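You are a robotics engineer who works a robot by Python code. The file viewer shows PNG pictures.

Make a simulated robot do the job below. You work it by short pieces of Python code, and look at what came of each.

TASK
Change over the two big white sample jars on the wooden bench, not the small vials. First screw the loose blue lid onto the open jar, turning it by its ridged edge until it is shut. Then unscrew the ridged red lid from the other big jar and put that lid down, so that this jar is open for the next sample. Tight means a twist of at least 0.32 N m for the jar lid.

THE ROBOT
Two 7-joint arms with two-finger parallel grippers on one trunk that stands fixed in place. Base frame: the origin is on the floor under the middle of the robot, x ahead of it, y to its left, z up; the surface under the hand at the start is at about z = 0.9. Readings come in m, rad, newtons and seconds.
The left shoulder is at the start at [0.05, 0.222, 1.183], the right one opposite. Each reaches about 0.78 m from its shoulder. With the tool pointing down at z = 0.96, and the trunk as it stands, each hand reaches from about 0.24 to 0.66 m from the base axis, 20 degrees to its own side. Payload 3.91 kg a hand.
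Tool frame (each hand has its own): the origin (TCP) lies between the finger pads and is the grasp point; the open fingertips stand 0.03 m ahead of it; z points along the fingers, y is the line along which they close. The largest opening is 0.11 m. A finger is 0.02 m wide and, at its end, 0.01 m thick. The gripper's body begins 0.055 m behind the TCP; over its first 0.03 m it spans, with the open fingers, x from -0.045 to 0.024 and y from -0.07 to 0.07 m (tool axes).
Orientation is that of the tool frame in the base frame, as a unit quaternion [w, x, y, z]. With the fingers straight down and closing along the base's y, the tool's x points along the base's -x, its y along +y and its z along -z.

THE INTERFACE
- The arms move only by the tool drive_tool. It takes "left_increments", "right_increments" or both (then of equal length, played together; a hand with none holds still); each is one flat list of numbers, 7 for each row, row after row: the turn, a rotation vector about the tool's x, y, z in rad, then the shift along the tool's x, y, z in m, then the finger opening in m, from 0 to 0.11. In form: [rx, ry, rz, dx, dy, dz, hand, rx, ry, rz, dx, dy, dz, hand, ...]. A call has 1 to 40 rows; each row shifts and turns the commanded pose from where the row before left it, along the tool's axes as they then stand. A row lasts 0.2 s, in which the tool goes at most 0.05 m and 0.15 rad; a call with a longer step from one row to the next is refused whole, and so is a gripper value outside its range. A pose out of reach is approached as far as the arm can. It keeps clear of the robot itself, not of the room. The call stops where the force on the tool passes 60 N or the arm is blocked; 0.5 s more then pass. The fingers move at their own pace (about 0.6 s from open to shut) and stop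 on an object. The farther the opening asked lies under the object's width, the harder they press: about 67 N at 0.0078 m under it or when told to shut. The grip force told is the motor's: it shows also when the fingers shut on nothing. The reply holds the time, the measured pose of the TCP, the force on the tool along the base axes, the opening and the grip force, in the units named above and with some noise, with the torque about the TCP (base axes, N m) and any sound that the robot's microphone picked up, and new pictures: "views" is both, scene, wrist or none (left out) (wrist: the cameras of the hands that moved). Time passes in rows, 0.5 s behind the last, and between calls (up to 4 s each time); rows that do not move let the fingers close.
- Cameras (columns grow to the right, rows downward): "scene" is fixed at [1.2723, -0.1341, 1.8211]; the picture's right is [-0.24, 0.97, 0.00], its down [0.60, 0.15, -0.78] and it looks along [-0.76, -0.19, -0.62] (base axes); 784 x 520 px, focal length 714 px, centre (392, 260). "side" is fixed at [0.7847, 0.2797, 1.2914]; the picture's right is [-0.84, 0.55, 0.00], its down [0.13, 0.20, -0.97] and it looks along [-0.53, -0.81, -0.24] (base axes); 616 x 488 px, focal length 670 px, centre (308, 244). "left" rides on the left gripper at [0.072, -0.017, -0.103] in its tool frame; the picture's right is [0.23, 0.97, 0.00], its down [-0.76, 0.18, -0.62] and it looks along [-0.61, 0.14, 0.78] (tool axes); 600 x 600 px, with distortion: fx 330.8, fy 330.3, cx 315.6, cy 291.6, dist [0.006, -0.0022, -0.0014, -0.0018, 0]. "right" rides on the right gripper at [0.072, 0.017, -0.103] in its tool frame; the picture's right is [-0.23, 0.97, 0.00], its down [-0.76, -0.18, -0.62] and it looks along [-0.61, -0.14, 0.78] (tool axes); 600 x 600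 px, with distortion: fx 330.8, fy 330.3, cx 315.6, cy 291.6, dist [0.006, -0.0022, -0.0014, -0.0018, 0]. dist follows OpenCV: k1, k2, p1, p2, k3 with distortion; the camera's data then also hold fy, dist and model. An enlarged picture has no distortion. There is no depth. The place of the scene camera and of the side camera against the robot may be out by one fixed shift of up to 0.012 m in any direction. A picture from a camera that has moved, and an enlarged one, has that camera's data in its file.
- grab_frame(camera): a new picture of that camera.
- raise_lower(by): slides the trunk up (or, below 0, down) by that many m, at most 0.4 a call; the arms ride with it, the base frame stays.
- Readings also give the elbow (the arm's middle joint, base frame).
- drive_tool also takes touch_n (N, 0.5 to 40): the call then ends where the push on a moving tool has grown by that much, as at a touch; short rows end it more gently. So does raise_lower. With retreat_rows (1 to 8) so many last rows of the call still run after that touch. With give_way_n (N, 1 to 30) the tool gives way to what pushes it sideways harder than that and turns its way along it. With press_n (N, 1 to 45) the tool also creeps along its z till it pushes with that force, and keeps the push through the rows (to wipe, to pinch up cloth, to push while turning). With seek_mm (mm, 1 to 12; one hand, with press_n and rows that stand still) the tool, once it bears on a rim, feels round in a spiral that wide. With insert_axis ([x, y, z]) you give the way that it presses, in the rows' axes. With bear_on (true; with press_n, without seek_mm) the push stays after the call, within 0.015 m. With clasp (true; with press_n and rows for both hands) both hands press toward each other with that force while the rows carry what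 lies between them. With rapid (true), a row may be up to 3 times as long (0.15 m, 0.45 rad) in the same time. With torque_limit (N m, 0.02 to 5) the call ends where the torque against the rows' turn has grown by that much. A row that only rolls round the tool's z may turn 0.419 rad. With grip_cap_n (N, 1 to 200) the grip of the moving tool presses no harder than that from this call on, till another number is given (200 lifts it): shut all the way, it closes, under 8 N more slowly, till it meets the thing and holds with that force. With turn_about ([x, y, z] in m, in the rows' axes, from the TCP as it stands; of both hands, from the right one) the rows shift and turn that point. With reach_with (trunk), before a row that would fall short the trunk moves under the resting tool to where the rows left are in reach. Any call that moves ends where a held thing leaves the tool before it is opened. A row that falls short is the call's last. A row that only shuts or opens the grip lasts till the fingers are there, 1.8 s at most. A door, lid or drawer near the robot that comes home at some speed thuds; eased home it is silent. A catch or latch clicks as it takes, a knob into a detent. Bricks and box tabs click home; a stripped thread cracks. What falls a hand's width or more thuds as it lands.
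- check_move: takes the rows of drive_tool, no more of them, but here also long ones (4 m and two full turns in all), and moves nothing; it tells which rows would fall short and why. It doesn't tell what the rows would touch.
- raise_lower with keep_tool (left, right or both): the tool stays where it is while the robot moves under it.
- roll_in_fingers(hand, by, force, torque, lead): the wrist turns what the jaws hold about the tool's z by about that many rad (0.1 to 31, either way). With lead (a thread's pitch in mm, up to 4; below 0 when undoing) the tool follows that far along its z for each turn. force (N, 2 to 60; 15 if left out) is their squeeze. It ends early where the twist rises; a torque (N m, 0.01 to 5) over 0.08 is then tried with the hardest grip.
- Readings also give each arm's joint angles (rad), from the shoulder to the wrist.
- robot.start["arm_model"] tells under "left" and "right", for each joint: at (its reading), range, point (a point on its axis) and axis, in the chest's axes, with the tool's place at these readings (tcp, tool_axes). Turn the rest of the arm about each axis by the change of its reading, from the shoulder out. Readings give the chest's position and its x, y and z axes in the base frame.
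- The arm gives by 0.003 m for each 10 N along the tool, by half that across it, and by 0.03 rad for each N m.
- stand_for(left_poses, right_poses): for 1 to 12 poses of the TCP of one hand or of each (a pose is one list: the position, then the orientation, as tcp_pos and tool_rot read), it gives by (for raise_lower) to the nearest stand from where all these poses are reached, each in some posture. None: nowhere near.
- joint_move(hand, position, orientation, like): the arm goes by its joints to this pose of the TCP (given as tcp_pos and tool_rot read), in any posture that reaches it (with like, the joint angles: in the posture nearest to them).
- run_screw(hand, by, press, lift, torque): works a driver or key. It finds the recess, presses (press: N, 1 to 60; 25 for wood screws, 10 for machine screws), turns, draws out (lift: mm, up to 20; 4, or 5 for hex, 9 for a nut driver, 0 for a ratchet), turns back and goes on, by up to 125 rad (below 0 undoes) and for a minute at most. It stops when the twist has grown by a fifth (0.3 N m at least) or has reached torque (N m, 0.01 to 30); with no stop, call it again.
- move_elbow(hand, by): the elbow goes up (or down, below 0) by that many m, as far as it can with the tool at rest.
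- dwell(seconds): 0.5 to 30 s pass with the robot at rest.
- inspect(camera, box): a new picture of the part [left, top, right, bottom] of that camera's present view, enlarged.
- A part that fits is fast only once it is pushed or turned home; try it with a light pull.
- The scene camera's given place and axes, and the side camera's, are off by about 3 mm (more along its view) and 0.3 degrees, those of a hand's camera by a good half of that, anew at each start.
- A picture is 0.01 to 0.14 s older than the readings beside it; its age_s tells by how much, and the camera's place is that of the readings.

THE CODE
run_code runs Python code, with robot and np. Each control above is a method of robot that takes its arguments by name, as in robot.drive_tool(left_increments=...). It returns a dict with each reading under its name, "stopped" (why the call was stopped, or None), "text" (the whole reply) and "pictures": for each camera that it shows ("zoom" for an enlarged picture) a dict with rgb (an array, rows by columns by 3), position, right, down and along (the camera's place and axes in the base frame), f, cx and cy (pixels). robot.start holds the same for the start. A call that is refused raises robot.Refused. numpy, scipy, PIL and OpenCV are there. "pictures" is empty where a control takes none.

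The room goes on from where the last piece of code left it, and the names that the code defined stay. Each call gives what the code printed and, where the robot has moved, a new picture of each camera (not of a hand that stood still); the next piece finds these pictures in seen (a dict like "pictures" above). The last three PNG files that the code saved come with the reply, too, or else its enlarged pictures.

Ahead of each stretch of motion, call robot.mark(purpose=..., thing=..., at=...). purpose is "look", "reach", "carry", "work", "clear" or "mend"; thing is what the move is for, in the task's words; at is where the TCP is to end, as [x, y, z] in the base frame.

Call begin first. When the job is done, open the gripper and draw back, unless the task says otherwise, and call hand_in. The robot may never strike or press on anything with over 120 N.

Request:
begin()

```text
The code runs in /workdir/runs/start0.
clock: 0.0
left_tcp_pos: [0.4011, -0.0397, 1.1767]
left_tool_rot: [0.0, 0.001, 1.0, 0.0]
left_contact_force: [0.2, -0.9, -0.1]
left_ft_torque: [0.02, 0.01, 0.0]
left_width: 0.1101
left_grip_force: 0.0
left_joint angles: [1.962, 0.091, -1.449, 1.388, 1.934, -1.785, 1.361]
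left_elbow: [0.3266, 0.2291, 1.3011]
right_tcp_pos: [0.3205, -0.3645, 1.2274]
right_tool_rot: [0.0, -0.001, 1.0, 0.0]
right_contact_force: [0.1, -1.3, 0.1]
right_ft_torque: [-0.02, -0.02, 0.01]
right_width: 0.1098
right_grip_force: 0.1
right_joint angles: [0.024, 2.1, 0.426, 1.848, -0.922, 1.798, -2.677]
right_elbow: [0.0655, -0.4746, 1.3415]
trunk travel left (down, up): [-0.425, 0.057]
chest position: [0.0009, 0.0007, 1.1835]
chest axes: [[1.0, 0.0, 0.0], [0.0, 1.0, 0.0], [0.0, 0.0, 1.0]]
at 0 s; pictures: scene, right, left, side
```

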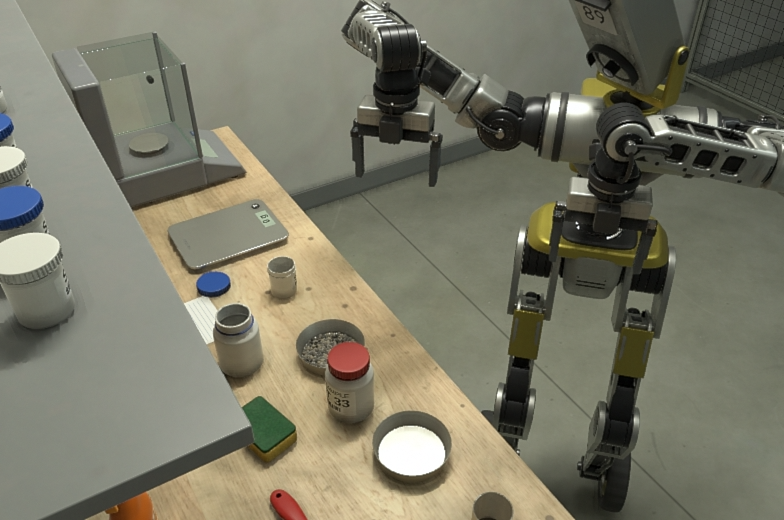

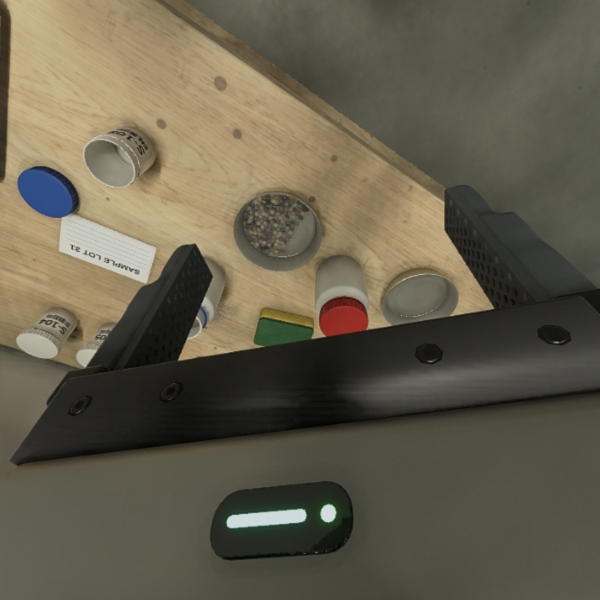

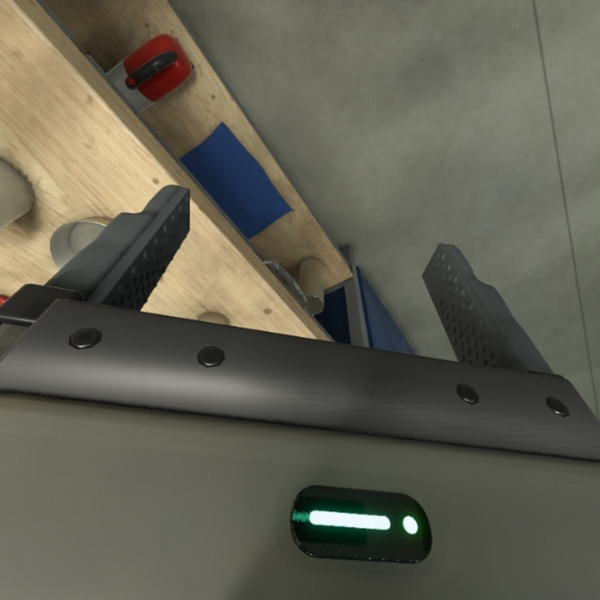

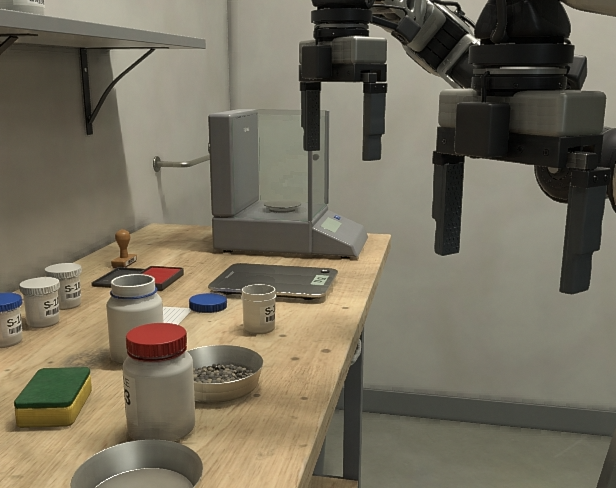

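```python
import numpy as np, json
from PIL import Image
S=robot.start
print(S.keys())
for k,p in S['pictures'].items():
    print(k,{a:(np.round(b,4).tolist() if a!='rgb' and not isinstance(b,str) else (b.shape if a=='rgb' else b)) for a,b in p.items()})
print(S['arm_model'])
z1=robot.inspect(camera='scene',box=[170,240,400,440])
z2=robot.inspect(camera='side',box=[90,250,290,450])
print(z1['text']);
print({a:b for a,b in z1['pictures']['zoom'].items() if a!='rgb'}, z1['pictures']['zoom']['rgb'].shape)
```

```text
dict_keys(['stopped', 'text', 'clock', 'left_tcp_pos', 'left_tool_rot', 'left_contact_force', 'left_ft_torque', 'left_width', 'left_grip_force', 'left_joint angles', 'left_elbow', 'right_tcp_pos', 'right_tool_rot', 'right_contact_force', 'right_ft_torque', 'right_width', 'right_grip_force', 'right_joint angles', 'right_elbow', 'trunk travel left (down, up)', 'chest position', 'chest axes', 'pictures', 'arm_model'])
scene {'position': [1.2723, -0.1341, 1.8211], 'right': [-0.2425, 0.9702, 0.0], 'down': [0.6048, 0.1512, -0.7819], 'along': [-0.7585, -0.1896, -0.6234], 'f': 714.3, 'cx': 392.0, 'cy': 260.0, 'age_s': 0.081, 'rgb': (520, 784, 3)}
right {'position': [0.2494, -0.3485, 1.3305], 'right': [0.2262, 0.9741, -0.0003], 'down': [0.7614, -0.1766, 0.6238], 'along': [0.6076, -0.1413, -0.7816], 'f': 330.8, 'cx': 315.6, 'cy': 291.6, 'fy': 330.3, 'dist': [0.006, -0.0022, -0.0014, -0.0018, 0.0], 'model': 'radial', 'age_s': 0.025, 'rgb': (600, 600, 3)}
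left {'position': [0.3274, -0.0589, 1.2809], 'right': [-0.2276, 0.9737, 0.0018], 'down': [0.762, 0.177, 0.623], 'along': [0.6064, 0.1432, -0.7822], 'f': 330.8, 'cx': 315.6, 'cy': 291.6, 'fy': 330.3, 'dist': [0.006, -0.0022, -0.0014, -0.0018, 0.0], 'model': 'radial', 'age_s': 0.047, 'rgb': (600, 600, 3)}
side {'position': [0.7847, 0.2797, 1.2914], 'right': [-0.8351, 0.5501, 0.0], 'down': [0.1343, 0.2039, -0.9697], 'along': [-0.5334, -0.8099, -0.2441], 'f': 670.4, 'cx': 308.0, 'cy': 244.0, 'age_s': 0.09, 'rgb': (488, 616, 3)}
{'left': {'at': [1.9621, 0.09006, -1.44862, 1.38771, 1.93348, -1.78617, 1.36153], 'range': [[-1.15192, 2.96706], [-0.40143, 2.56563], [-2.56563, 2.56563], [0.03491, 2.51327], [-2.86234, 2.86234], [-2.00713, 2.00713], [-3.00197, 3.00197]], 'point': [[0.05, 0.1578, 0.0], [0.05, 0.2222, 0.0], [0.1322, 0.2303, 0.0339], [0.3247, 0.2292, 0.116], [0.3614, 0.1465, 0.1426], [0.4012, -0.0406, 0.1843], [0.4012, -0.0406, 0.1293]], 'axis': [[0.0, -1.0, 0.0], [-0.3813, 0.0, 0.9244], [-0.9207, -0.0899, -0.3798], [0.3886, -0.1214, -0.9134], [-0.2031, 0.9556, -0.2134], [-0.9782, -0.2079, -0.0001], [0.0, -0.0004, 1.0]], 'slides': [False, False, False, False, False, False, False], 'tcp': [0.4012, -0.0406, -0.0057], 'tool_axes': [[-1.0, -0.0002, 0.0], [-0.0002, 1.0, 0.0004], [0.0, 0.0004, -1.0]]}, 'right': {'at': [0.02461, 2.09998, 0.42551, 1.8483, -0.92101, 1.79839, -2.67751], 'range': [[-1.15192, 2.96706], [-0.40143, 2.56563], [-2.56563, 2.56563], [0.03491, 2.51327], [-2.86234, 2.86234], [-2.00713, 2.00713], [-3.00197, 3.00197]], 'point': [[0.05, -0.1578, 0.0], [0.05, -0.2222, 0.0], [0.0489, -0.2993, 0.0451], [0.0643, -0.475, 0.1577], [0.1493, -0.4502, 0.1903], [0.3198, -0.3646, 0.2346], [0.3198, -0.3646, 0.1796]], 'axis': [[0.0, -1.0, 0.0], [-0.9997, 0.0, -0.0247], [-0.0124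, -0.8633, 0.5046], [-0.4321, 0.4597, 0.7759], [0.8706, 0.4369, 0.226], [-0.4486, 0.8937, 0.0004], [0.0, 0.0005, -1.0]], 'slides': [False, False, False, False, False, False, False], 'tcp': [0.3198, -0.3645, 0.0446], 'tool_axes': [[-1.0, -0.0011, 0.0], [-0.0011, 1.0, 0.0005], [0.0, 0.0005, -1.0]]}}
2.60 times; it has an f, cx and cy of its own
{'position': array([ 1.2723, -0.1341,  1.8211]), 'right': array([-0.2425,  0.9702,  0.    ]), 'down': array([ 0.6048,  0.1512, -0.7819]), 'along': array([-0.7585, -0.1896, -0.6234]), 'f': 1857.3, 'cx': 670.2, 'cy': 52.0, 'age_s': 0.081} (520, 784, 3)
at 0 s; pictures: 002_zoom.png, 003_zoom.png
```

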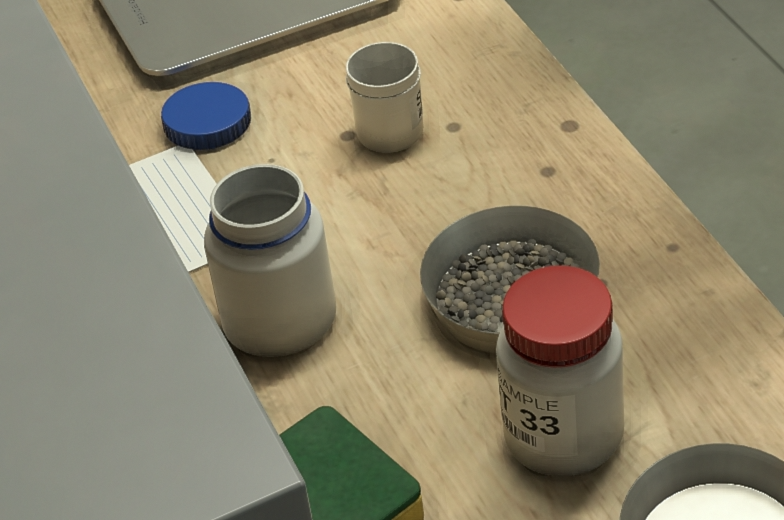

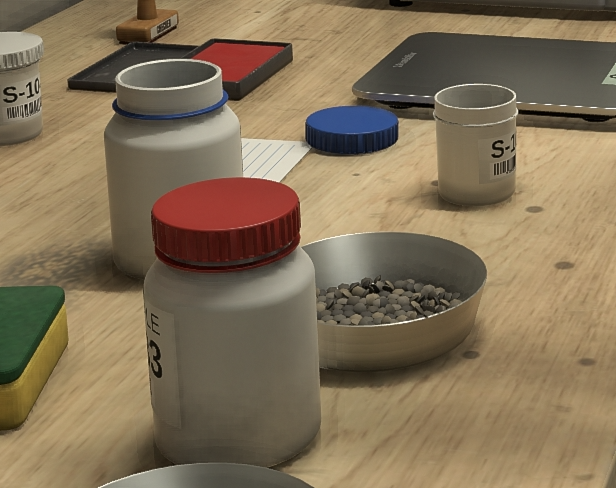

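```python
import cv2
def ray(p,u,v):
    if 'dist' in p:
        K=np.array([[p['f'],0,p['cx']],[0,p['fy'],p['cy']],[0,0,1]])
        x,y=cv2.undistortPoints(np.array([[[u,v]]],float),K,np.array(p['dist']))[0,0]
    else:
        x=(u-p['cx'])/p['f'];y=(v-p['cy'])/p['f']
    d=np.array(p['along'])+x*np.array(p['right'])+y*np.array(p['down'])
    return np.array(p['position']),d/np.linalg.norm(d)
def proj(p,P):
    P=np.atleast_2d(P)-np.array(p['position'])
    c=np.stack([P@np.array(p['right']),P@np.array(p['down']),P@np.array(p['along'])],1)
    if 'dist' in p:
        K=np.array([[p['f'],0,p['cx']],[0,p['fy'],p['cy']],[0,0,1]])
        return cv2.projectPoints(c,np.zeros(3),np.zeros(3),K,np.array(p['dist']))[0][:,0]
    return np.stack([p['cx']+p['f']*c[:,0]/c[:,2],p['cy']+p['f']*c[:,1]/c[:,2]],1)
def tri(*rs):
    A=np.zeros((3,3));b=np.zeros(3)
    for o,d in rs:
        M=np.eye(3)-np.outer(d,d);A+=M;b+=M@o
    P=np.linalg.solve(A,b)
    return P,[np.linalg.norm(np.cross(P-o,d)) for o,d in rs]
def onz(r,z):
    o,d=r;return o+d*(z-o[2])/d[2]
P0=S['pictures'];Z1=z1['pictures']['zoom'];Z2=z2['pictures']['zoom']
print('blue',tri(ray(Z1,205.5,108),ray(Z2,352,120),ray(P0['right'],46,192)))
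print('blue',tri(ray(Z1,205.5,108),ray(Z2,352,120)))
print('open',tri(ray(Z1,257,196),ray(Z2,169,76)))
print('red',tri(ray(Z1,557,303),ray(Z2,226,205),ray(P0['right'],343,318)))
print('red',tri(ray(Z1,557,303),ray(Z2,226,205)))
print('vial',tri(ray(Z1,383,66),ray(Z2,475,97),ray(P0['right'],110,160)))
print('knot',tri(ray(Z1,569,126),ray(P0['right'],220,83)))
print('knot',tri(ray(Z1,548,172),ray(P0['right'],237,134),ray(Z2,565,265)))
print('knot',tri(ray(Z1,453,127),ray(P0['right'],161,124),ray(Z2,534,209)))
ZZ={}
for n,c,b in [('sb','scene',[165,255,265,385]),('sr','scene',[290,320,400,440]),('db','side',[95,262,240,377]),('dr','side',[100,312,260,452]),('rb','right',[0,110,200,310]),('rr','right',[180,180,400,400])]:
    ZZ[n]=robot.inspect(camera=c,box=b)['pictures']['zoom']
for n in ['sb','db','rb']:
    Image.fromarray(ZZ[n]['rgb']).save(n+'.png')
```

```text
blue (array([ 0.33114903, -0.72296646,  0.92172635]), [np.float64(0.004878710846320969), np.float64(0.002295083564150786), np.float64(0.003974793505957915)])
blue (array([ 0.32466986, -0.73101087,  0.91786636]), [np.float64(0.0007859237632896048), np.float64(0.0007859237632895425)])
open (array([ 0.49726813, -0.59833226,  1.01422822]), [np.float64(0.0005348557583669024), np.float64(0.0005348557583668411)])
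red (array([ 0.54464346, -0.38306096,  1.01792576]), [np.float64(0.0025330170387074923), np.float64(0.0013764005712238975), np.float64(0.0028416191190567736)])
red (array([ 0.54438725, -0.38541635,  1.01769697]), [np.float64(0.001161412764996669), np.float64(0.0011614127649968466)])
vial (array([ 0.30686192, -0.58713519,  0.97083857]), [np.float64(0.003809169907629329), np.float64(0.0013558549287172878), np.float64(0.003086214250898309)])
knot (array([ 0.27261219, -0.46025423,  0.91348393]), [np.float64(0.00160768060149682), np.float64(0.0016076806014969358)])
knot (array([ 0.32187633, -0.46104073,  0.90828847]), [np.float64(0.003076104841573292), np.float64(0.0028874495583581117), np.float64(0.0039009953567516243)])
knot (array([ 0.29231672, -0.54364558,  0.90844475]), [np.float64(0.004036505311511903), np.float64(0.003012846895321456), np.float64(0.003791497169586871)])
at 0 s; pictures: sb.png, db.png, rb.png
```

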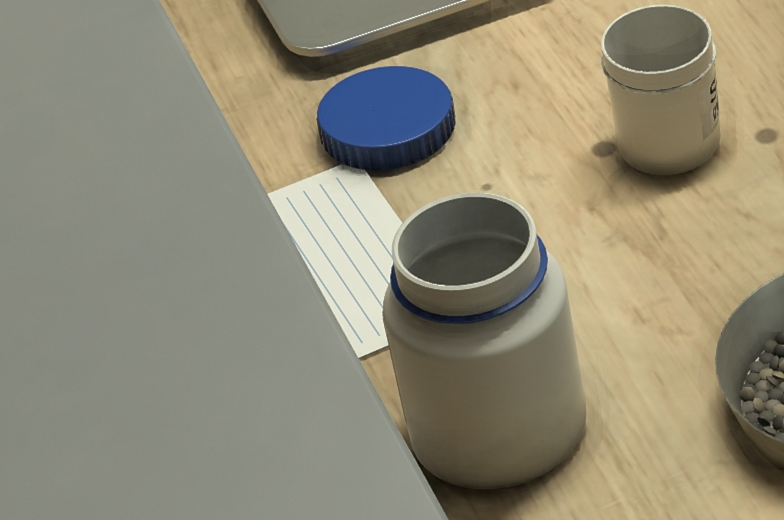

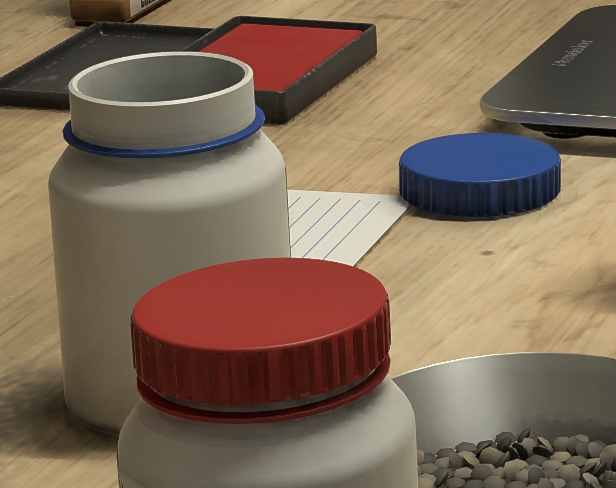

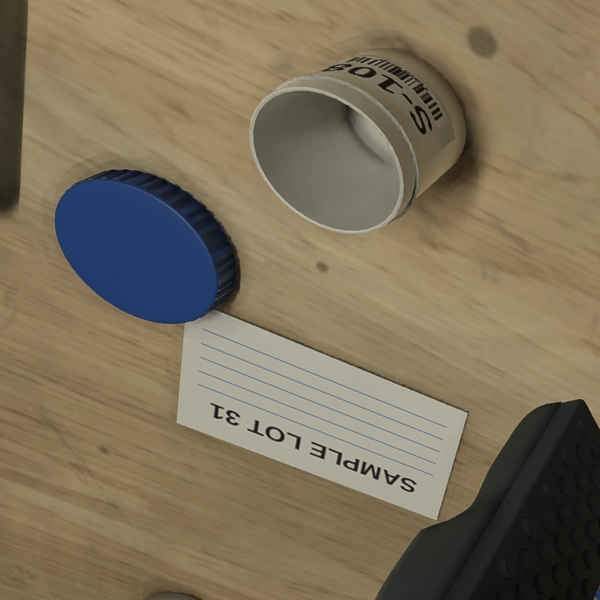

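```python
def plane(p,a,b):
    o,d1=ray(p,*a);_,d2=ray(p,*b);n=np.cross(d1,d2);return o,n/np.linalg.norm(n)
o1,n1=plane(P0['scene'],(16,0),(250,427));o2,n2=plane(P0['side'],(0,12),(205,40))
for uv in [(16,0),(130,208),(250,427)]:
    o,d=ray(P0['scene'],*uv);t=(o2-o)@n2/(d@n2);print('shelf',o+t*d)
for uv in [(228,127),(400,325),(570,519)]:print('edge',onz(ray(P0['scene'],*uv),0.905))
def ortho(p,z,x0=0.1,x1=0.9,y0=-1.0,y1=0.2,res=0.00125):
    xs=np.arange(x1,x0,-res);ys=np.arange(y1,y0,-res)
    X,Y=np.meshgrid(xs,ys,indexing='ij')
    uv=proj(p,np.stack([X.ravel(),Y.ravel(),np.full(X.size,z)],1)).reshape(*X.shape,2).astype(np.float32)
    im=cv2.remap(p['rgb'],uv[...,0],uv[...,1],cv2.INTER_LINEAR).copy()
    for x in np.arange(x0,x1,0.1):
        r=int(round((x1-x)/res));cv2.line(im,(0,r),(im.shape[1],r),(0,255,255),1);cv2.putText(im,'%.1f'%x,(2,r-2),0,0.4,(255,255,0))
    for y in np.arange(y0,y1,0.1):
        c=int(round((y1-y)/res));cv2.line(im,(c,0),(c,im.shape[0]),(0,255,255),1);cv2.putText(im,'%.1f'%y,(c+2,12),0,0.4,(255,255,0))
    return im
Image.fromarray(ortho(P0['scene'],0.905)).save('o1.png')
Image.fromarray(ortho(P0['right'],0.905)).save('o2.png')
Image.fromarray(ortho(P0['left'],0.905)).save('o3.png')
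```

```text
shelf [ 0.13559856 -1.14303228  1.36856094]
shelf [ 0.70008049 -0.58033173  1.36684172]
shelf [ 0.95121806 -0.33001506  1.36607959]
edge [-0.29111383 -0.97867256  0.905     ]
edge [ 0.34086188 -0.35169891  0.905     ]
edge [ 0.66659088 -0.02602293  0.905     ]
at 0 s; pictures: o1.png, o2.png, o3.png
```

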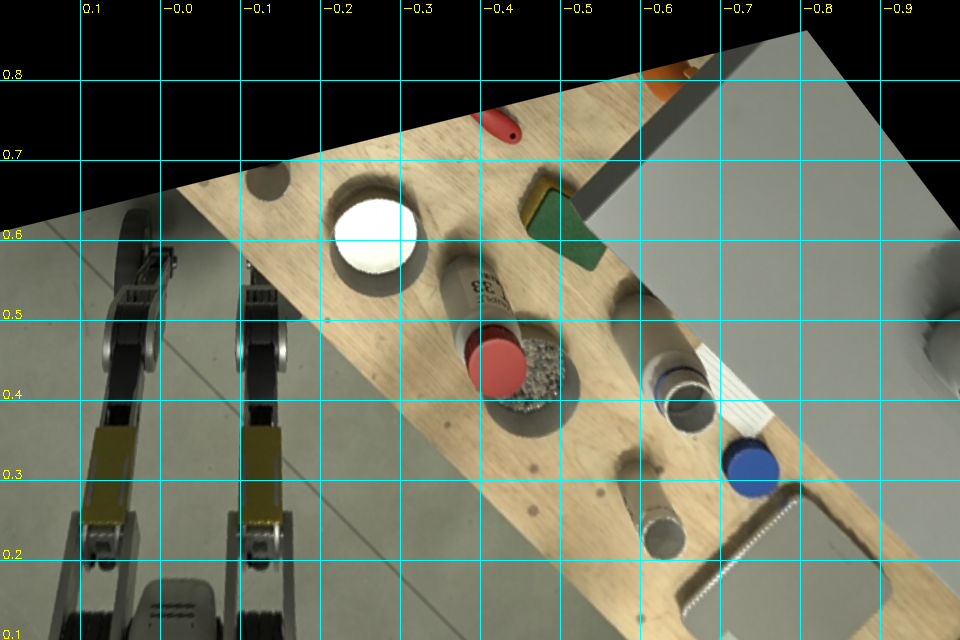

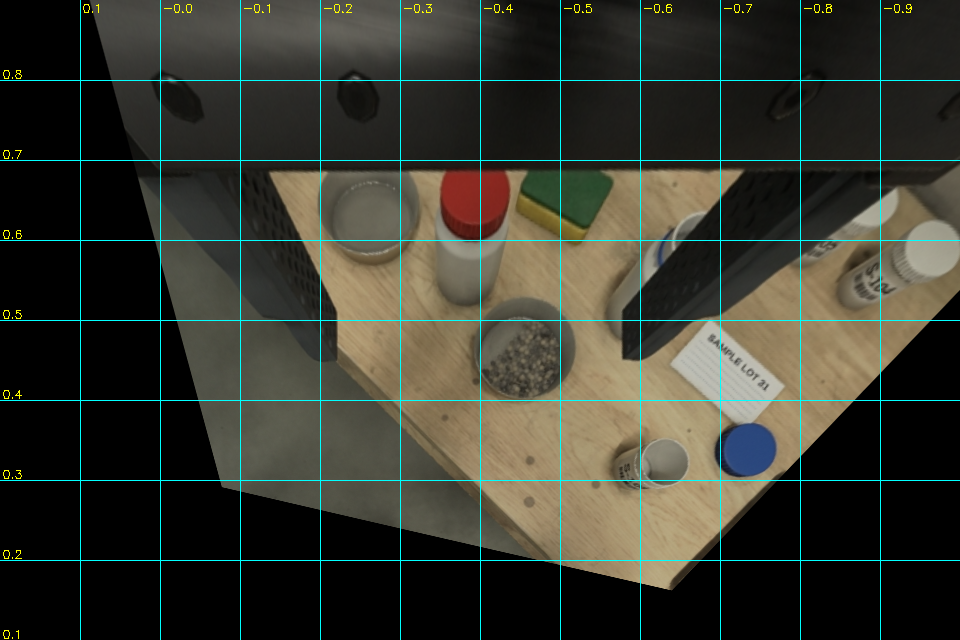

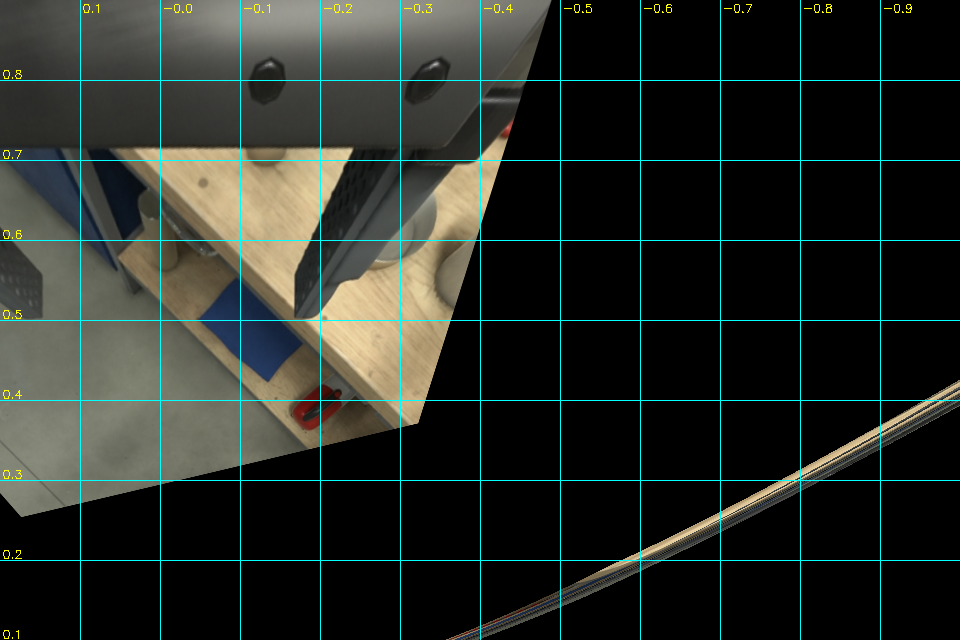

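```python
ZZ['sfr']=robot.inspect(camera='scene',box=[335,110,465,196])['pictures']['zoom']
ZZ['dfr']=robot.inspect(camera='side',box=[285,80,400,171])['pictures']['zoom']
ZZ['dfl']=robot.inspect(camera='side',box=[415,150,610,304])['pictures']['zoom']
def mark(p,pts,col=(255,0,255),im=None):
    im=p['rgb'].copy() if im is None else im
    for u,v in proj(p,np.array(pts)):
        if abs(u)<5000 and abs(v)<5000: cv2.circle(im,(int(round(u)),int(round(v))),1,col,-1)
    return im
def tips(tcp,w):
    return [np.array(tcp)+[dx,s*(w/2+dy),-0.03] for dx in(-0.01,0.01) for s in(-1,1) for dy in(0,0.01)]
T=tips(S['right_tcp_pos'],0.11)+tips(S['left_tcp_pos'],0.11)
for n in ['sfr','dfr','dfl']: Image.fromarray(mark(ZZ[n],T)).save(n+'.png')
```

```text
at 0 s; pictures: sfr.png, dfr.png, dfl.png
```

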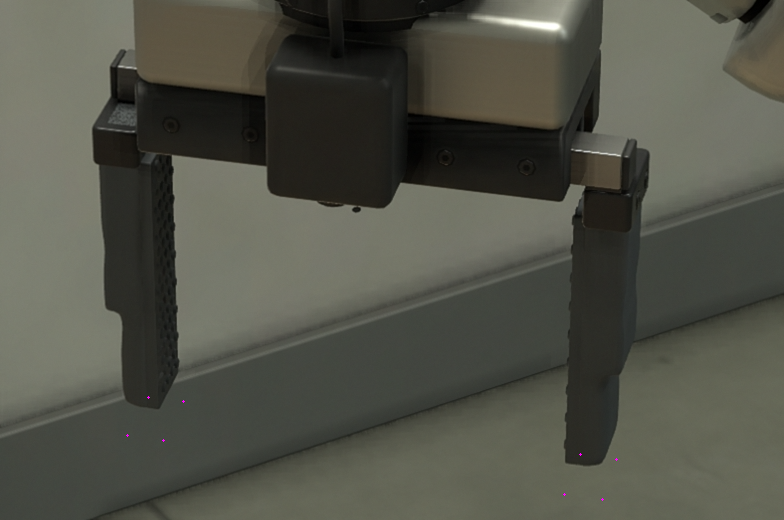

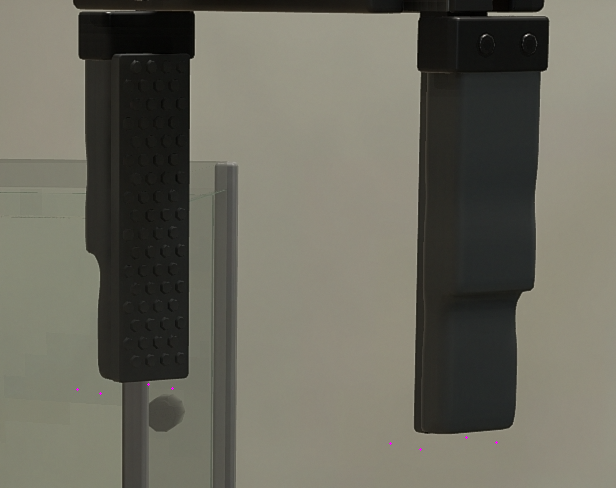

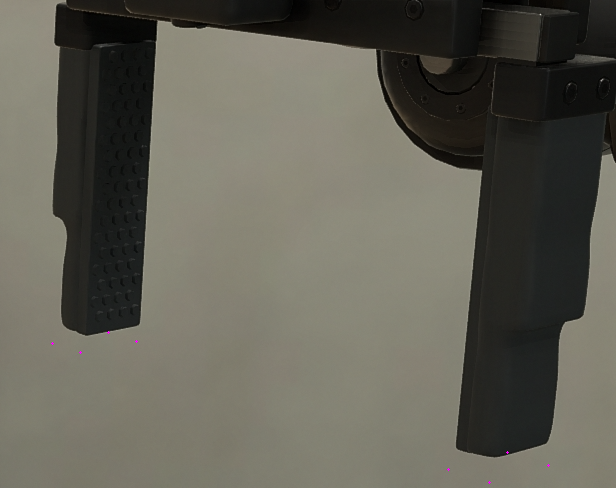

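```python
from scipy.optimize import least_squares
from scipy.spatial.transform import Rotation as Rot
def corr(p,c):
    q=dict(p);R=Rot.from_rotvec(c[3:]).as_matrix()
    q['position']=np.array(p['position'])+c[:3]
    for k in('right','down','along'):q[k]=R@np.array(p[k])
    return q
rt=np.array(S['right_tcp_pos']);lt=np.array(S['left_tcp_pos'])
known=[('scene',ZZ['sfr'],rt+[.01,-.055,-.03],(160,407)),('scene',ZZ['sfr'],rt+[-.01,-.055,-.03],(178,368)),('scene',ZZ['sfr'],rt+[.01,.055,-.03],(566,462)),
('side',ZZ['dfr'],rt+[.01,-.055,-.03],(120,381)),('side',ZZ['dfr'],rt+[-.01,-.055,-.03],(188,377)),('side',ZZ['dfr'],rt+[.01,.055,-.03],(415,431)),
('side',ZZ['dfl'],lt+[.01,-.055,-.03],(86,334)),('side',ZZ['dfl'],lt+[-.01,-.055,-.03],(140,325)),('side',ZZ['dfl'],lt+[.01,.055,-.03],(457,450))]
feats={'A':[('scene',Z1,(569,126)),('right',P0['right'],(220,83))],
'B':[('scene',Z1,(548,172)),('right',P0['right'],(237,134)),('side',Z2,(565,265))],
'C':[('scene',ZZ['sb'],(766,135.5)),('right',ZZ['rb'],(482,41)),('side',Z2,(534,209))],
'D':[('scene',Z1,(672,247)),('right',P0['right'],(333,158)),('side',Z2,(586,362))],
'F':[('scene',ZZ['sb'],(486,187)),('right',ZZ['rb'],(321.5,267)),('side',ZZ['db'],(487,253))],
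'K':[('scene',ZZ['sb'],(359,357)),('right',ZZ['rb'],(437,519))]}
def circ(c,r,n=720):
    a=np.linspace(0,2*np.pi,n,endpoint=False);return np.array(c)+np.stack([r*np.cos(a),r*np.sin(a),0*a],1)
def cres(p,c,r,pts):
    uv=proj(p,circ(c,r,90));e=cv2.fitEllipse(uv.astype(np.float32))
    uv=proj(p,circ(c,r,360));out=[]
    for q in pts:
        d=uv-q;i=np.argmin((d**2).sum(1));t=uv[(i+1)%360]-uv[i-1];t/=np.linalg.norm(t)
        out.append(t[0]*d[i,1]-t[1]*d[i,0])
    return np.array(out)
circs={'open':[('scene',ZZ['sb'],[(392,246),(537,239),(470,193),(460,291),(412,211),(518,273),(412,279),(520,207)]),('side',ZZ['db'],[(69,81),(253,76),(160,52),(160,106),(100,101),(225,96),(100,61),(225,57)])],
'blue':[('scene',ZZ['sb'],[(317,112),(454,102),(390,66),(380,147),(340,80),(435,130)]),('side',ZZ['db'],[(399,158),(560,156),(480,133),(480,181)]),('right',ZZ['rb'],[(55,220),(100,180),(216,280),(165,324),(90,292),(170,205)])],
'red':[('scene',Z1,[(503,305),(611,301),(560,265),(555,343)]),('side',ZZ['db'],[(132,310),(389,300),(260,258),(260,351)])]}
names=list(feats);cn=list(circs)
x0=np.r_[np.zeros(3+18),0.905,np.concatenate([onz(ray(f[0][1],*f[0][2]),0.905)[:2] for f in feats.values()]),[.5,-.595,1.014,.025,.33,-.728,.917,.029,.546,-.383,1.018,.029]]
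def unpack(x):
    sh=np.r_[x[:3],0,0,0];return {'scene':x[3:9]+sh,'side':x[9:15]+sh,'right':x[15:21]}
def res(x):
    C=unpack(x);r=[x[:3]/0.007,x[3:6]/.002,x[6:9]/.003,x[9:12]/.002,x[12:15]/.003,x[15:18]/.0012,x[18:21]/.003]
    for c,p,P,uv in known:
        q=corr(p,C[c]);r.append((proj(q,P)[0]-uv)/q['f']*np.linalg.norm(P-q['position'])/0.001)
    for i,n in enumerate(names):
        P=np.r_[x[22+2*i:24+2*i],x[21]]
        for c,p,uv in feats[n]:
            q=corr(p,C[c]);r.append((proj(q,P)[0]-uv)/q['f']*np.linalg.norm(P-q['position'])/0.0008)
    k=22+2*len(names)
    for i,n in enumerate(cn):
        v=x[k+4*i:k+4*i+4]
        for c,p,pts in circs[n]:
            q=corr(p,C[c]);r.append(cres(q,v[:3],v[3],np.array(pts))/q['f']*np.linalg.norm(v[:3]-q['position'])/0.0008)
    return np.concatenate(r)
sol=least_squares(res,x0,x_scale=0.001,diff_step=None)
x=sol.x;CC=unpack(x);print({k:np.round(v,4) for k,v in CC.items()},'bench',x[21]);print(np.round(x[-12:].reshape(3,4),4));print(np.round(sol.fun,1))
cov=np.linalg.inv(sol.jac.T@sol.jac);print(np.round(np.sqrt(np.diag(cov))[[21]+list(range(-12,0))],4))
```

```text
{'scene': array([ 0.0075, -0.0011, -0.0044,  0.0063,  0.0012, -0.0001]), 'side': array([ 0.0055,  0.0027, -0.0036,  0.0032,  0.0062,  0.0023]), 'right': array([ 0.0018, -0.0007, -0.0026,  0.0051,  0.0137,  0.0016])} bench 0.9011530412038922
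[[ 0.505  -0.5926  1.0109  0.0296]
 [ 0.3332 -0.7226  0.9149  0.0319]
 [ 0.5506 -0.3811  1.0139  0.0321]]
[  0.9   0.1  -0.6   0.6  -0.9  -0.3   2.1   0.4  -0.   -0.4   1.    0.1
   1.1   2.1   0.8   1.5  -0.6  -2.2   1.7   4.6   0.5  -0.2   0.6   0.4
   0.9  -1.8   0.9  -0.2  -0.7   0.5  -0.9  -1.4  -0.7   0.8   1.    1.3
   0.6  -0.4   0.5   0.5  -1.1  -0.1   0.6   0.4  -1.6   0.4   0.6  -0.4
  -0.5   1.3  -1.1  -0.6   1.5   0.3  -0.5  -0.2  -1.4   1.    1.6   0.8
  -1.7   2.5  -1.7  -0.9   2.6  -0.1  -1.3  -7.9   4.9   4.4 -11.1  -0.
   0.3   0.4  -0.4  -1.1  -1.7   0.7   1.6   0.8  -0.4  -0.7   0.    1.3
  -0.8  -0.9  -0.1  -2.6   0.3   1.    1.1  -1.4   0.3  -0.8  -0.4  -0.5
   1.9   2.9  -0.9   0.7   0.9  -0.4  -2.2   0.2   0.2   0.3   0.5  -0.4
  -0.3  -0.2  -0.3]
[0.0013 0.0012 0.0013 0.001  0.0003 0.0013 0.0018 0.0015 0.0002 0.0013
 0.0011 0.001  0.0004]
at 0 s; pictures: none, as the robot has not moved
```

```python
circs['open'][0]=('scene',ZZ['sb'],[(392,246),(537,239),(470,193),(460,291)])
circs['blue'][0]=('scene',ZZ['sb'],[(317,112),(454,102),(390,66),(380,147)])
sol=least_squares(res,x,x_scale=0.001,loss='soft_l1')
x=sol.x;CC=unpack(x);print({k:np.round(v,4) for k,v in CC.items()},'bench',x[21]);print(np.round(x[-12:].reshape(3,4),4));print(np.round(sol.fun,1))
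G=x[-12:].reshape(3,4)
def allc():
    L=[circ(g[:3],g[3],60) for g in G]
    L+=[circ([*G[0,:2],x[21]+0.005],0.041,60),circ([*G[2,:2],x[21]+0.005],0.041,60),circ([*G[1,:2],x[21]],0.0305,60),circ([*G[0,:2],0.994],0.029,60)]
    return np.vstack(L)
for n,c in [('sb','scene'),('db','side'),('dr','side')]: Image.fromarray(mark(corr(ZZ[n],CC[c]),allc())).save(n+'.png')
```

```text
{'scene': array([ 0.0049,  0.0023, -0.0045,  0.0002, -0.0015, -0.0002]), 'side': array([ 0.005 ,  0.0039, -0.003 , -0.0001,  0.0012,  0.0031]), 'right': array([-0.0001, -0.0001, -0.0003,  0.0014,  0.0058,  0.0003])} bench 0.9004136913140645
[[ 0.5059 -0.5934  1.0127  0.0296]
 [ 0.3344 -0.7252  0.9167  0.0321]
 [ 0.5517 -0.3821  1.015   0.0321]]
[  0.7   0.4  -0.5   0.1  -0.3  -0.4   0.1  -0.5  -0.1   0.1   0.5   0.3
  -0.    0.4   1.   -0.1  -0.1  -0.3   0.5   1.9   0.1  -0.2   0.3   0.4
   0.6  -1.6   0.   -0.1  -0.2   0.7  -0.5  -1.3  -0.5   0.9   0.7   1.4
   0.2  -0.5  -0.1   0.3  -0.   -0.2   0.2  -0.   -0.3   0.2  -0.4  -0.7
   0.3   0.5   0.2  -0.5   0.4   0.2   0.3  -0.   -0.2   0.3   0.4   0.3
  -0.8   0.6   0.2  -0.4   0.2  -0.2  -0.1  -2.9   0.1   1.  -25.5   0.
   0.2   0.4  -0.3   0.3  -0.1  -0.6  -0.2   1.1  -1.   -1.1   0.4  -0.9
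  -0.8   1.2   1.3  -0.4  -0.3   0.7   0.7   2.3  -0.2   1.7  -0.1  -1.7
  -1.3   0.3   0.3   0.4   0.6  -0.5  -0.5  -0.3  -0.4]
at 0 s; pictures: sb.png, db.png, dr.png
```

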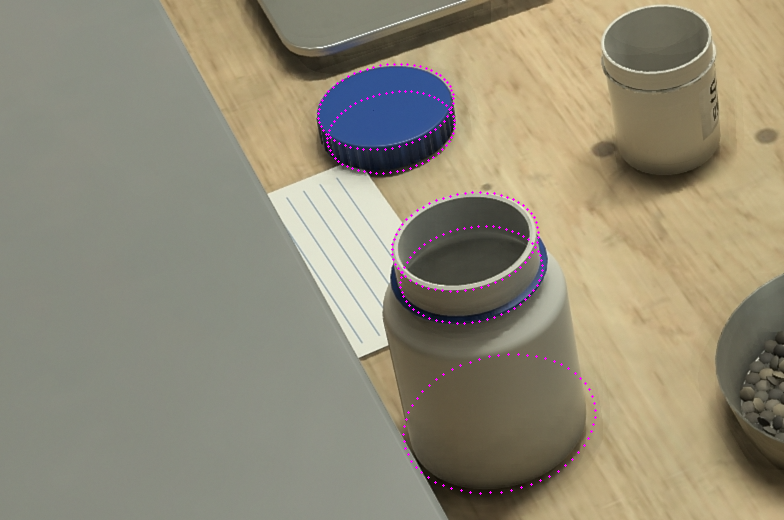

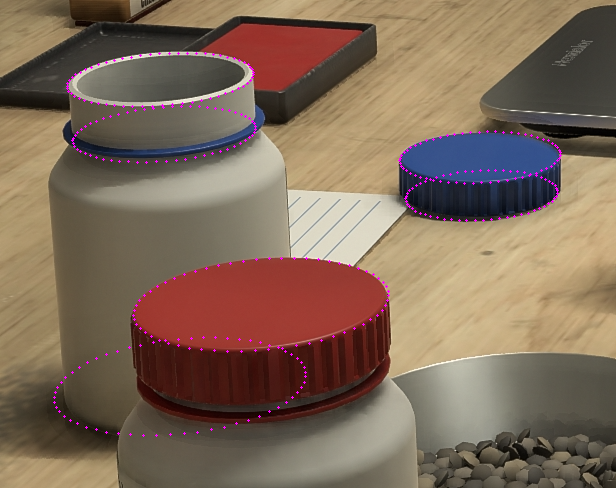

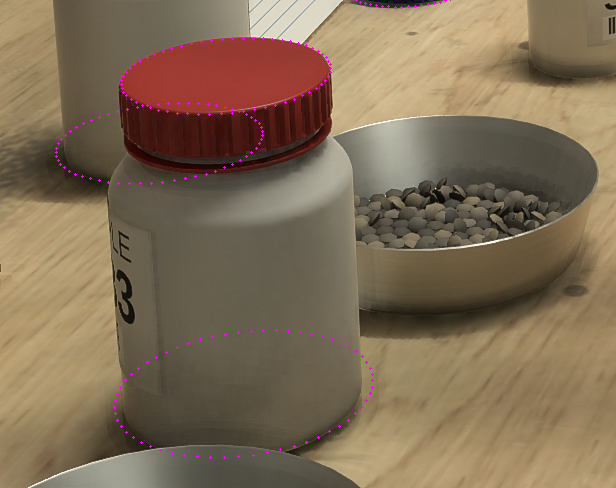

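```python
AM=S['arm_model']
def q2R(q):return Rot.from_quat([q[1],q[2],q[3],q[0]]).as_matrix()
def R2q(R):
    q=Rot.from_matrix(R).as_quat();return [float(q[3]),float(q[0]),float(q[1]),float(q[2])]
def down(yaw,lean=0):
    # yaw (deg) about base z from the start pose; lean (deg): fingers point outward, away from the hand camera
    R0=np.diag([-1.,1,-1]);return Rot.from_euler('z',yaw,degrees=True).as_matrix()@Rot.from_euler('y',-lean,degrees=True).as_matrix()@R0
def fk(h,q,chest=(0.0009,0.0007,1.1835)):
    m=AM[h];R=np.eye(3);t=np.zeros(3);pts=[]
    for i in range(7):
        a=np.array(m['axis'][i]);a=a/np.linalg.norm(a);p=np.array(m['point'][i]);pts.append(R@p+t+chest)
        Ri=Rot.from_rotvec(a*(q[i]-m['at'][i])).as_matrix()
        t=R@(p-Ri@p)+t;R=R@Ri
    return R@np.array(m['tcp'])+t+chest,R@np.array(m['tool_axes']).T,np.array(pts)
def ik(h,p,R,q0,cz=1.1835):
    rg=np.array(AM[h]['range']);q0=np.clip(q0,rg[:,0]+.02,rg[:,1]-.02)
    def f(q):
        pp,RR,_=fk(h,q,(0.0009,0.0007,cz));return np.r_[(pp-p)*100,Rot.from_matrix(RR@R.T).as_rotvec()*20,(q-q0)*0.02]
    s=least_squares(f,q0,bounds=(rg[:,0]+.01,rg[:,1]-.01));return s.x,np.linalg.norm(s.fun[:3])/100,np.linalg.norm(s.fun[3:6])/20
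print(np.round(down(0,15),2))
qr=np.array(S['right_joint angles']);ql=np.array(S['left_joint angles'])
tests=[('right','openjar',[.506,-.593,1.0],down(-39,l)) for l in(0,10,15,20)]+[('right','blue',[.3344,-.7252,.933],down(-60,l)) for l in(0,5)]+[('right','blue',[.3344,-.7252,.96],down(-60,0))]+[('right','red',[.5517,-.382,1.032],down(-18,0)),('right','W',[.46,-.31,1.032],down(-18,0))]
tests+=[('left','W',[.46,-.31,.945],down(-50,90)),('left','red-4',[.525,-.351,.955],down(-50,90)),('left','red-4',[.525,-.351,.955],down(-50,80)),('left','red-4',[.515,-.34,.955],down(-50,80)),('left','red-4',[.515,-.34,.955],down(-50,75))]
for h,n,p,R in tests:
    out=[]
    for cz in(1.1835,1.12,1.06):
        q,e,er=ik(h,np.array(p),R,qr if h=='right' else ql,cz);out.append((cz,round(e,4),np.round(q,2).tolist()))
    r=robot.stand_for(**{h+'_poses':[list(p)+R2q(R)]})
    print(h,n,p,np.round(R[:,2],2),r['text']);[print('   ',o) for o in out]
```

```text
[[-0.97  0.    0.26]
 [ 0.    1.    0.  ]
 [-0.26  0.   -0.97]]
right openjar [0.506, -0.593, 1.0] [ 0.  0. -1.] by: None
    (1.1835, np.float64(0.0105), [-1.14, 2.36, 0.16, 0.65, -0.47, 1.24, -2.99])
    (1.12, np.float64(0.0066), [-1.14, 2.36, 0.39, 0.47, -0.67, 1.47, -2.99])
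    (1.06, np.float64(0.0092), [-1.14, 2.36, 0.77, 0.33, -1.02, 1.66, -2.99])
right openjar [0.506, -0.593, 1.0] [ 0.13 -0.11 -0.98] by: 0.0
    (1.1835, np.float64(0.0), [-1.1, 2.22, 0.45, 0.81, -0.89, 1.13, -2.83])
    (1.12, np.float64(0.0), [-0.98, 2.25, 0.44, 0.76, -0.91, 1.27, -2.84])
    (1.06, np.float64(0.0), [-0.92, 2.3, 0.45, 0.64, -0.89, 1.42, -2.9])
right openjar [0.506, -0.593, 1.0] [ 0.2  -0.16 -0.97] by: 0.0
    (1.1835, np.float64(0.0), [-1.0, 2.18, 0.4, 0.96, -1.0, 1.01, -2.73])
    (1.12, np.float64(0.0), [-0.87, 2.2, 0.39, 0.92, -1.01, 1.15, -2.75])
    (1.06, np.float64(0.0), [-0.8, 2.25, 0.41, 0.83, -0.99, 1.29, -2.8])
right openjar [0.506, -0.593, 1.0] [ 0.27 -0.22 -0.94] by: 0.0
    (1.1835, np.float64(0.0), [-0.92, 2.14, 0.35, 1.08, -1.12, 0.9, -2.62])
    (1.12, np.float64(0.0), [-0.78, 2.16, 0.35, 1.06, -1.12, 1.05, -2.65])
    (1.06, np.float64(0.0), [-0.71, 2.2, 0.37, 0.98, -1.09, 1.19, -2.71])
right blue [0.3344, -0.7252, 0.933] [ 0.  0. -1.] by: None
    (1.1835, np.float64(0.0), [0.99, 1.18, -0.49, 0.42, -2.14, 1.58, -2.97])
    (1.12, np.float64(0.0), [-1.09, 1.95, 0.37, 0.49, -0.82, 1.4, -2.97])
    (1.06, np.float64(0.0), [-0.96, 1.99, 0.36, 0.41, -0.89, 1.55, -2.99])
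right blue [0.3344, -0.7252, 0.933] [ 0.04 -0.08 -1.  ] by: None
    (1.1835, np.float64(0.0), [0.67, 1.27, -0.34, 0.69, -2.02, 1.52, -2.83])
    (1.12, np.float64(0.0), [-0.79, 1.87, 0.24, 0.73, -1.02, 1.28, -2.84])
    (1.06, np.float64(0.0), [-0.64, 1.91, 0.23, 0.69, -1.08, 1.43, -2.84])
right blue [0.3344, -0.7252, 0.96] [ 0.  0. -1.] by: None
    (1.1835, np.float64(0.002), [-1.14, 1.97, 0.21, 0.54, -0.63, 1.28, -2.99])
    (1.12, np.float64(0.0), [-1.01, 1.96, 0.35, 0.47, -0.86, 1.47, -2.97])
    (1.06, np.float64(0.0001), [-1.13, 1.96, 1.12, 0.31, -1.48, 1.71, -2.99])
right red [0.5517, -0.382, 1.032] [ 0.  0. -1.] by: 0.0
    (1.1835, np.float64(0.0), [-1.04, 2.51, 0.56, 1.05, -0.84, 1.27, -2.75])
    (1.12, np.float64(0.0), [-0.95, 2.54, 0.57, 0.98, -0.81, 1.42, -2.78])
    (1.06, np.float64(0.0), [-0.92, 2.56, 0.69, 0.85, -0.87, 1.6, -2.8])
right W [0.46, -0.31, 1.032] [ 0.  0. -1.] by: 0.0
    (1.1835, np.float64(0.0), [-0.75, 2.4, 0.48, 1.68, -0.99, 1.12, -2.35])
    (1.12, np.float64(0.0), [-0.63, 2.41, 0.5, 1.63, -0.91, 1.27, -2.4])
    (1.06, np.float64(0.0), [-0.55, 2.45, 0.53, 1.54, -0.83, 1.42, -2.44])
left W [0.46, -0.31, 0.945] [ 0.64 -0.77 -0.  ] by: -0.2
    (1.1835, np.float64(0.0), [1.16, -0.39, -2.01, 0.96, -0.72, -0.72, 2.25])
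    (1.12, np.float64(0.0), [1.43, -0.39, -2.08, 1.15, -0.43, -0.81, 2.24])
    (1.06, np.float64(0.0), [1.52, -0.33, -1.92, 1.27, -0.3, -0.79, 2.05])
left red-4 [0.525, -0.351, 0.955] [ 0.64 -0.77 -0.  ] by: None
    (1.1835, np.float64(0.0407), [1.02, -0.39, -1.57, 0.76, -1.03, -0.34, 2.12])
    (1.12, np.float64(0.0287), [1.15, -0.39, -1.57, 0.84, -0.7, -0.37, 1.9])
    (1.06, np.float64(0.0216), [1.29, -0.39, -1.57, 0.91, -0.43, -0.41, 1.74])
left red-4 [0.525, -0.351, 0.955] [ 0.63 -0.75 -0.17] by: None
    (1.1835, np.float64(0.0374), [1.08, -0.39, -1.57, 0.8, -0.43, -0.31, 1.6])
    (1.12, np.float64(0.0271), [1.22, -0.39, -1.57, 0.87, -0.14, -0.37, 1.43])
    (1.06, np.float64(0.0216), [1.37, -0.39, -1.57, 0.92, 0.09, -0.43, 1.33])
left red-4 [0.515, -0.34, 0.955] [ 0.63 -0.75 -0.17] by: None
    (1.1835, np.float64(0.0243), [1.06, -0.39, -1.57, 0.81, -0.44, -0.34, 1.6])
    (1.12, np.float64(0.0145), [1.21, -0.39, -1.57, 0.9, -0.15, -0.41, 1.43])
    (1.06, np.float64(0.0095), [1.36, -0.39, -1.57, 0.95, 0.08, -0.47, 1.34])
left red-4 [0.515, -0.34, 0.955] [ 0.62 -0.74 -0.26] by: None
    (1.1835, np.float64(0.0244), [1.1, -0.39, -1.57, 0.83, -0.14, -0.36, 1.34])
    (1.12, np.float64(0.0156), [1.25, -0.39, -1.57, 0.91, 0.1, -0.44, 1.23])
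    (1.06, np.float64(0.0114), [1.41, -0.39, -1.57, 0.96, 0.31, -0.5, 1.17])
at 0 s; pictures: scene, side
```

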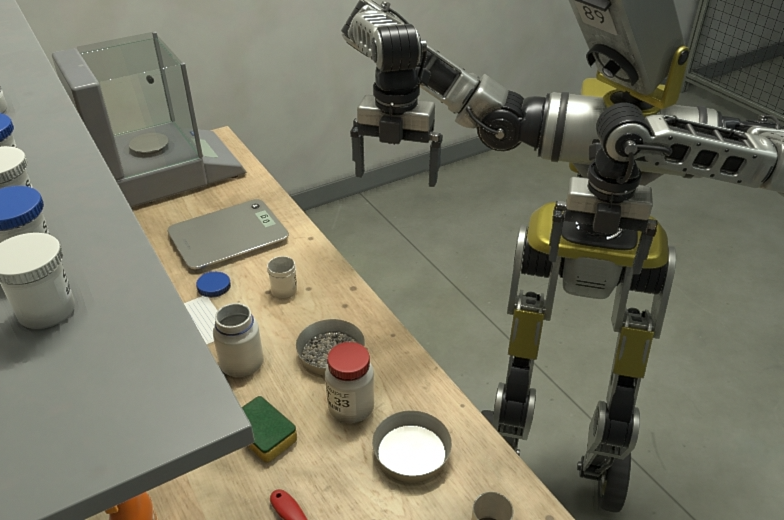

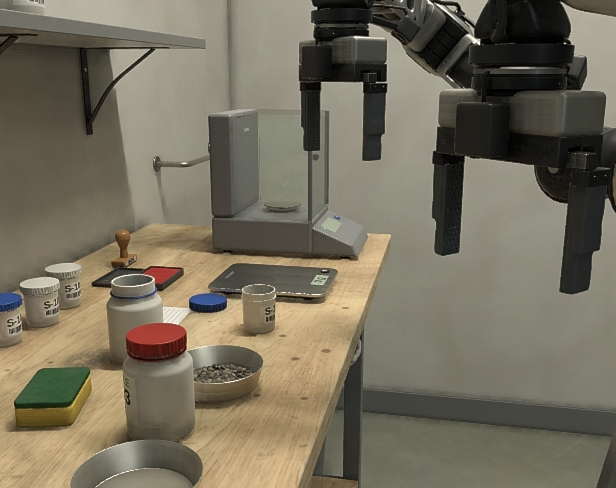

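```python
for W in [(.46,-.31),(.48,-.285),(.50,-.27)]:
  for yaw in(-50,-65,-80):
    row=[]
    for lean in(90,80,70):
        r=robot.stand_for(left_poses=[[*W,.95]+R2q(down(yaw,lean))]);row.append(r['text'])
    print(W,yaw,row)
for z in(.933,.96):
  for yaw in(-60,-30,-90):
    print('blue',z,yaw,[robot.stand_for(right_poses=[[.3344+.025*np.sin(np.radians(l))*np.cos(np.radians(120)),-.7252+.025*np.sin(np.radians(l))*np.sin(np.radians(120)),z]+R2q(down(yaw,l))])['text'] for l in(0,3,6,9,12)])
def rows_between(p0,R0,p1,R1,w,n=1):
    out=[];rv=Rot.from_matrix(R0.T@R1).as_rotvec()/n;R=R0
    for i in range(n):
        out+=list(rv)+list(R.T@(np.array(p1)-p0)/n)+[w];R=R@Rot.from_rotvec(rv).as_matrix()
    return [float(a) for a in out]
Rr=q2R(S['right_tool_rot'])
for l in(0,3,6):
    r=robot.check_move(right_increments=rows_between(rt,Rr,[.3344,-.7252,.933],down(-60,l),.1,12));print(l,r['text'])
print(r.keys())
```

```text
(0.46, -0.31) -50 ['by: -0.2', 'by: -0.2', 'by: -0.1']
(0.46, -0.31) -65 ['by: -0.2', 'by: -0.2', 'by: -0.1']
(0.46, -0.31) -80 ['by: -0.2', 'by: -0.2', 'by: -0.1']
(0.48, -0.285) -50 ['by: -0.2', 'by: -0.2', 'by: -0.1']
(0.48, -0.285) -65 ['by: -0.2', 'by: -0.2', 'by: -0.1']
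(0.48, -0.285) -80 ['by: -0.2', 'by: -0.2', 'by: -0.1']
(0.5, -0.27) -50 ['by: -0.2', 'by: -0.2', 'by: -0.1']
(0.5, -0.27) -65 ['by: -0.2', 'by: -0.2', 'by: -0.1']
(0.5, -0.27) -80 ['by: -0.2', 'by: -0.2', 'by: -0.1']
blue 0.933 -60 ['by: None', 'by: None', 'by: -0.1', 'by: 0.0', 'by: 0.0']
blue 0.933 -30 ['by: None', 'by: None', 'by: None', 'by: 0.0', 'by: 0.0']
blue 0.933 -90 ['by: None', 'by: None', 'by: None', 'by: 0.0', 'by: 0.0']
blue 0.96 -60 ['by: None', 'by: None', 'by: 0.0', 'by: 0.0', 'by: 0.0']
blue 0.96 -30 ['by: None', 'by: None', 'by: None', 'by: 0.0', 'by: 0.0']
blue 0.96 -90 ['by: None', 'by: None', 'by: None', 'by: 0.0', 'by: 0.0']
0 every row is in reach
3 every row is in reach
6 every row is in reach
dict_keys(['stopped', 'text', 'every row is in reach', 'pictures'])
at 0 s; pictures: scene, side
```

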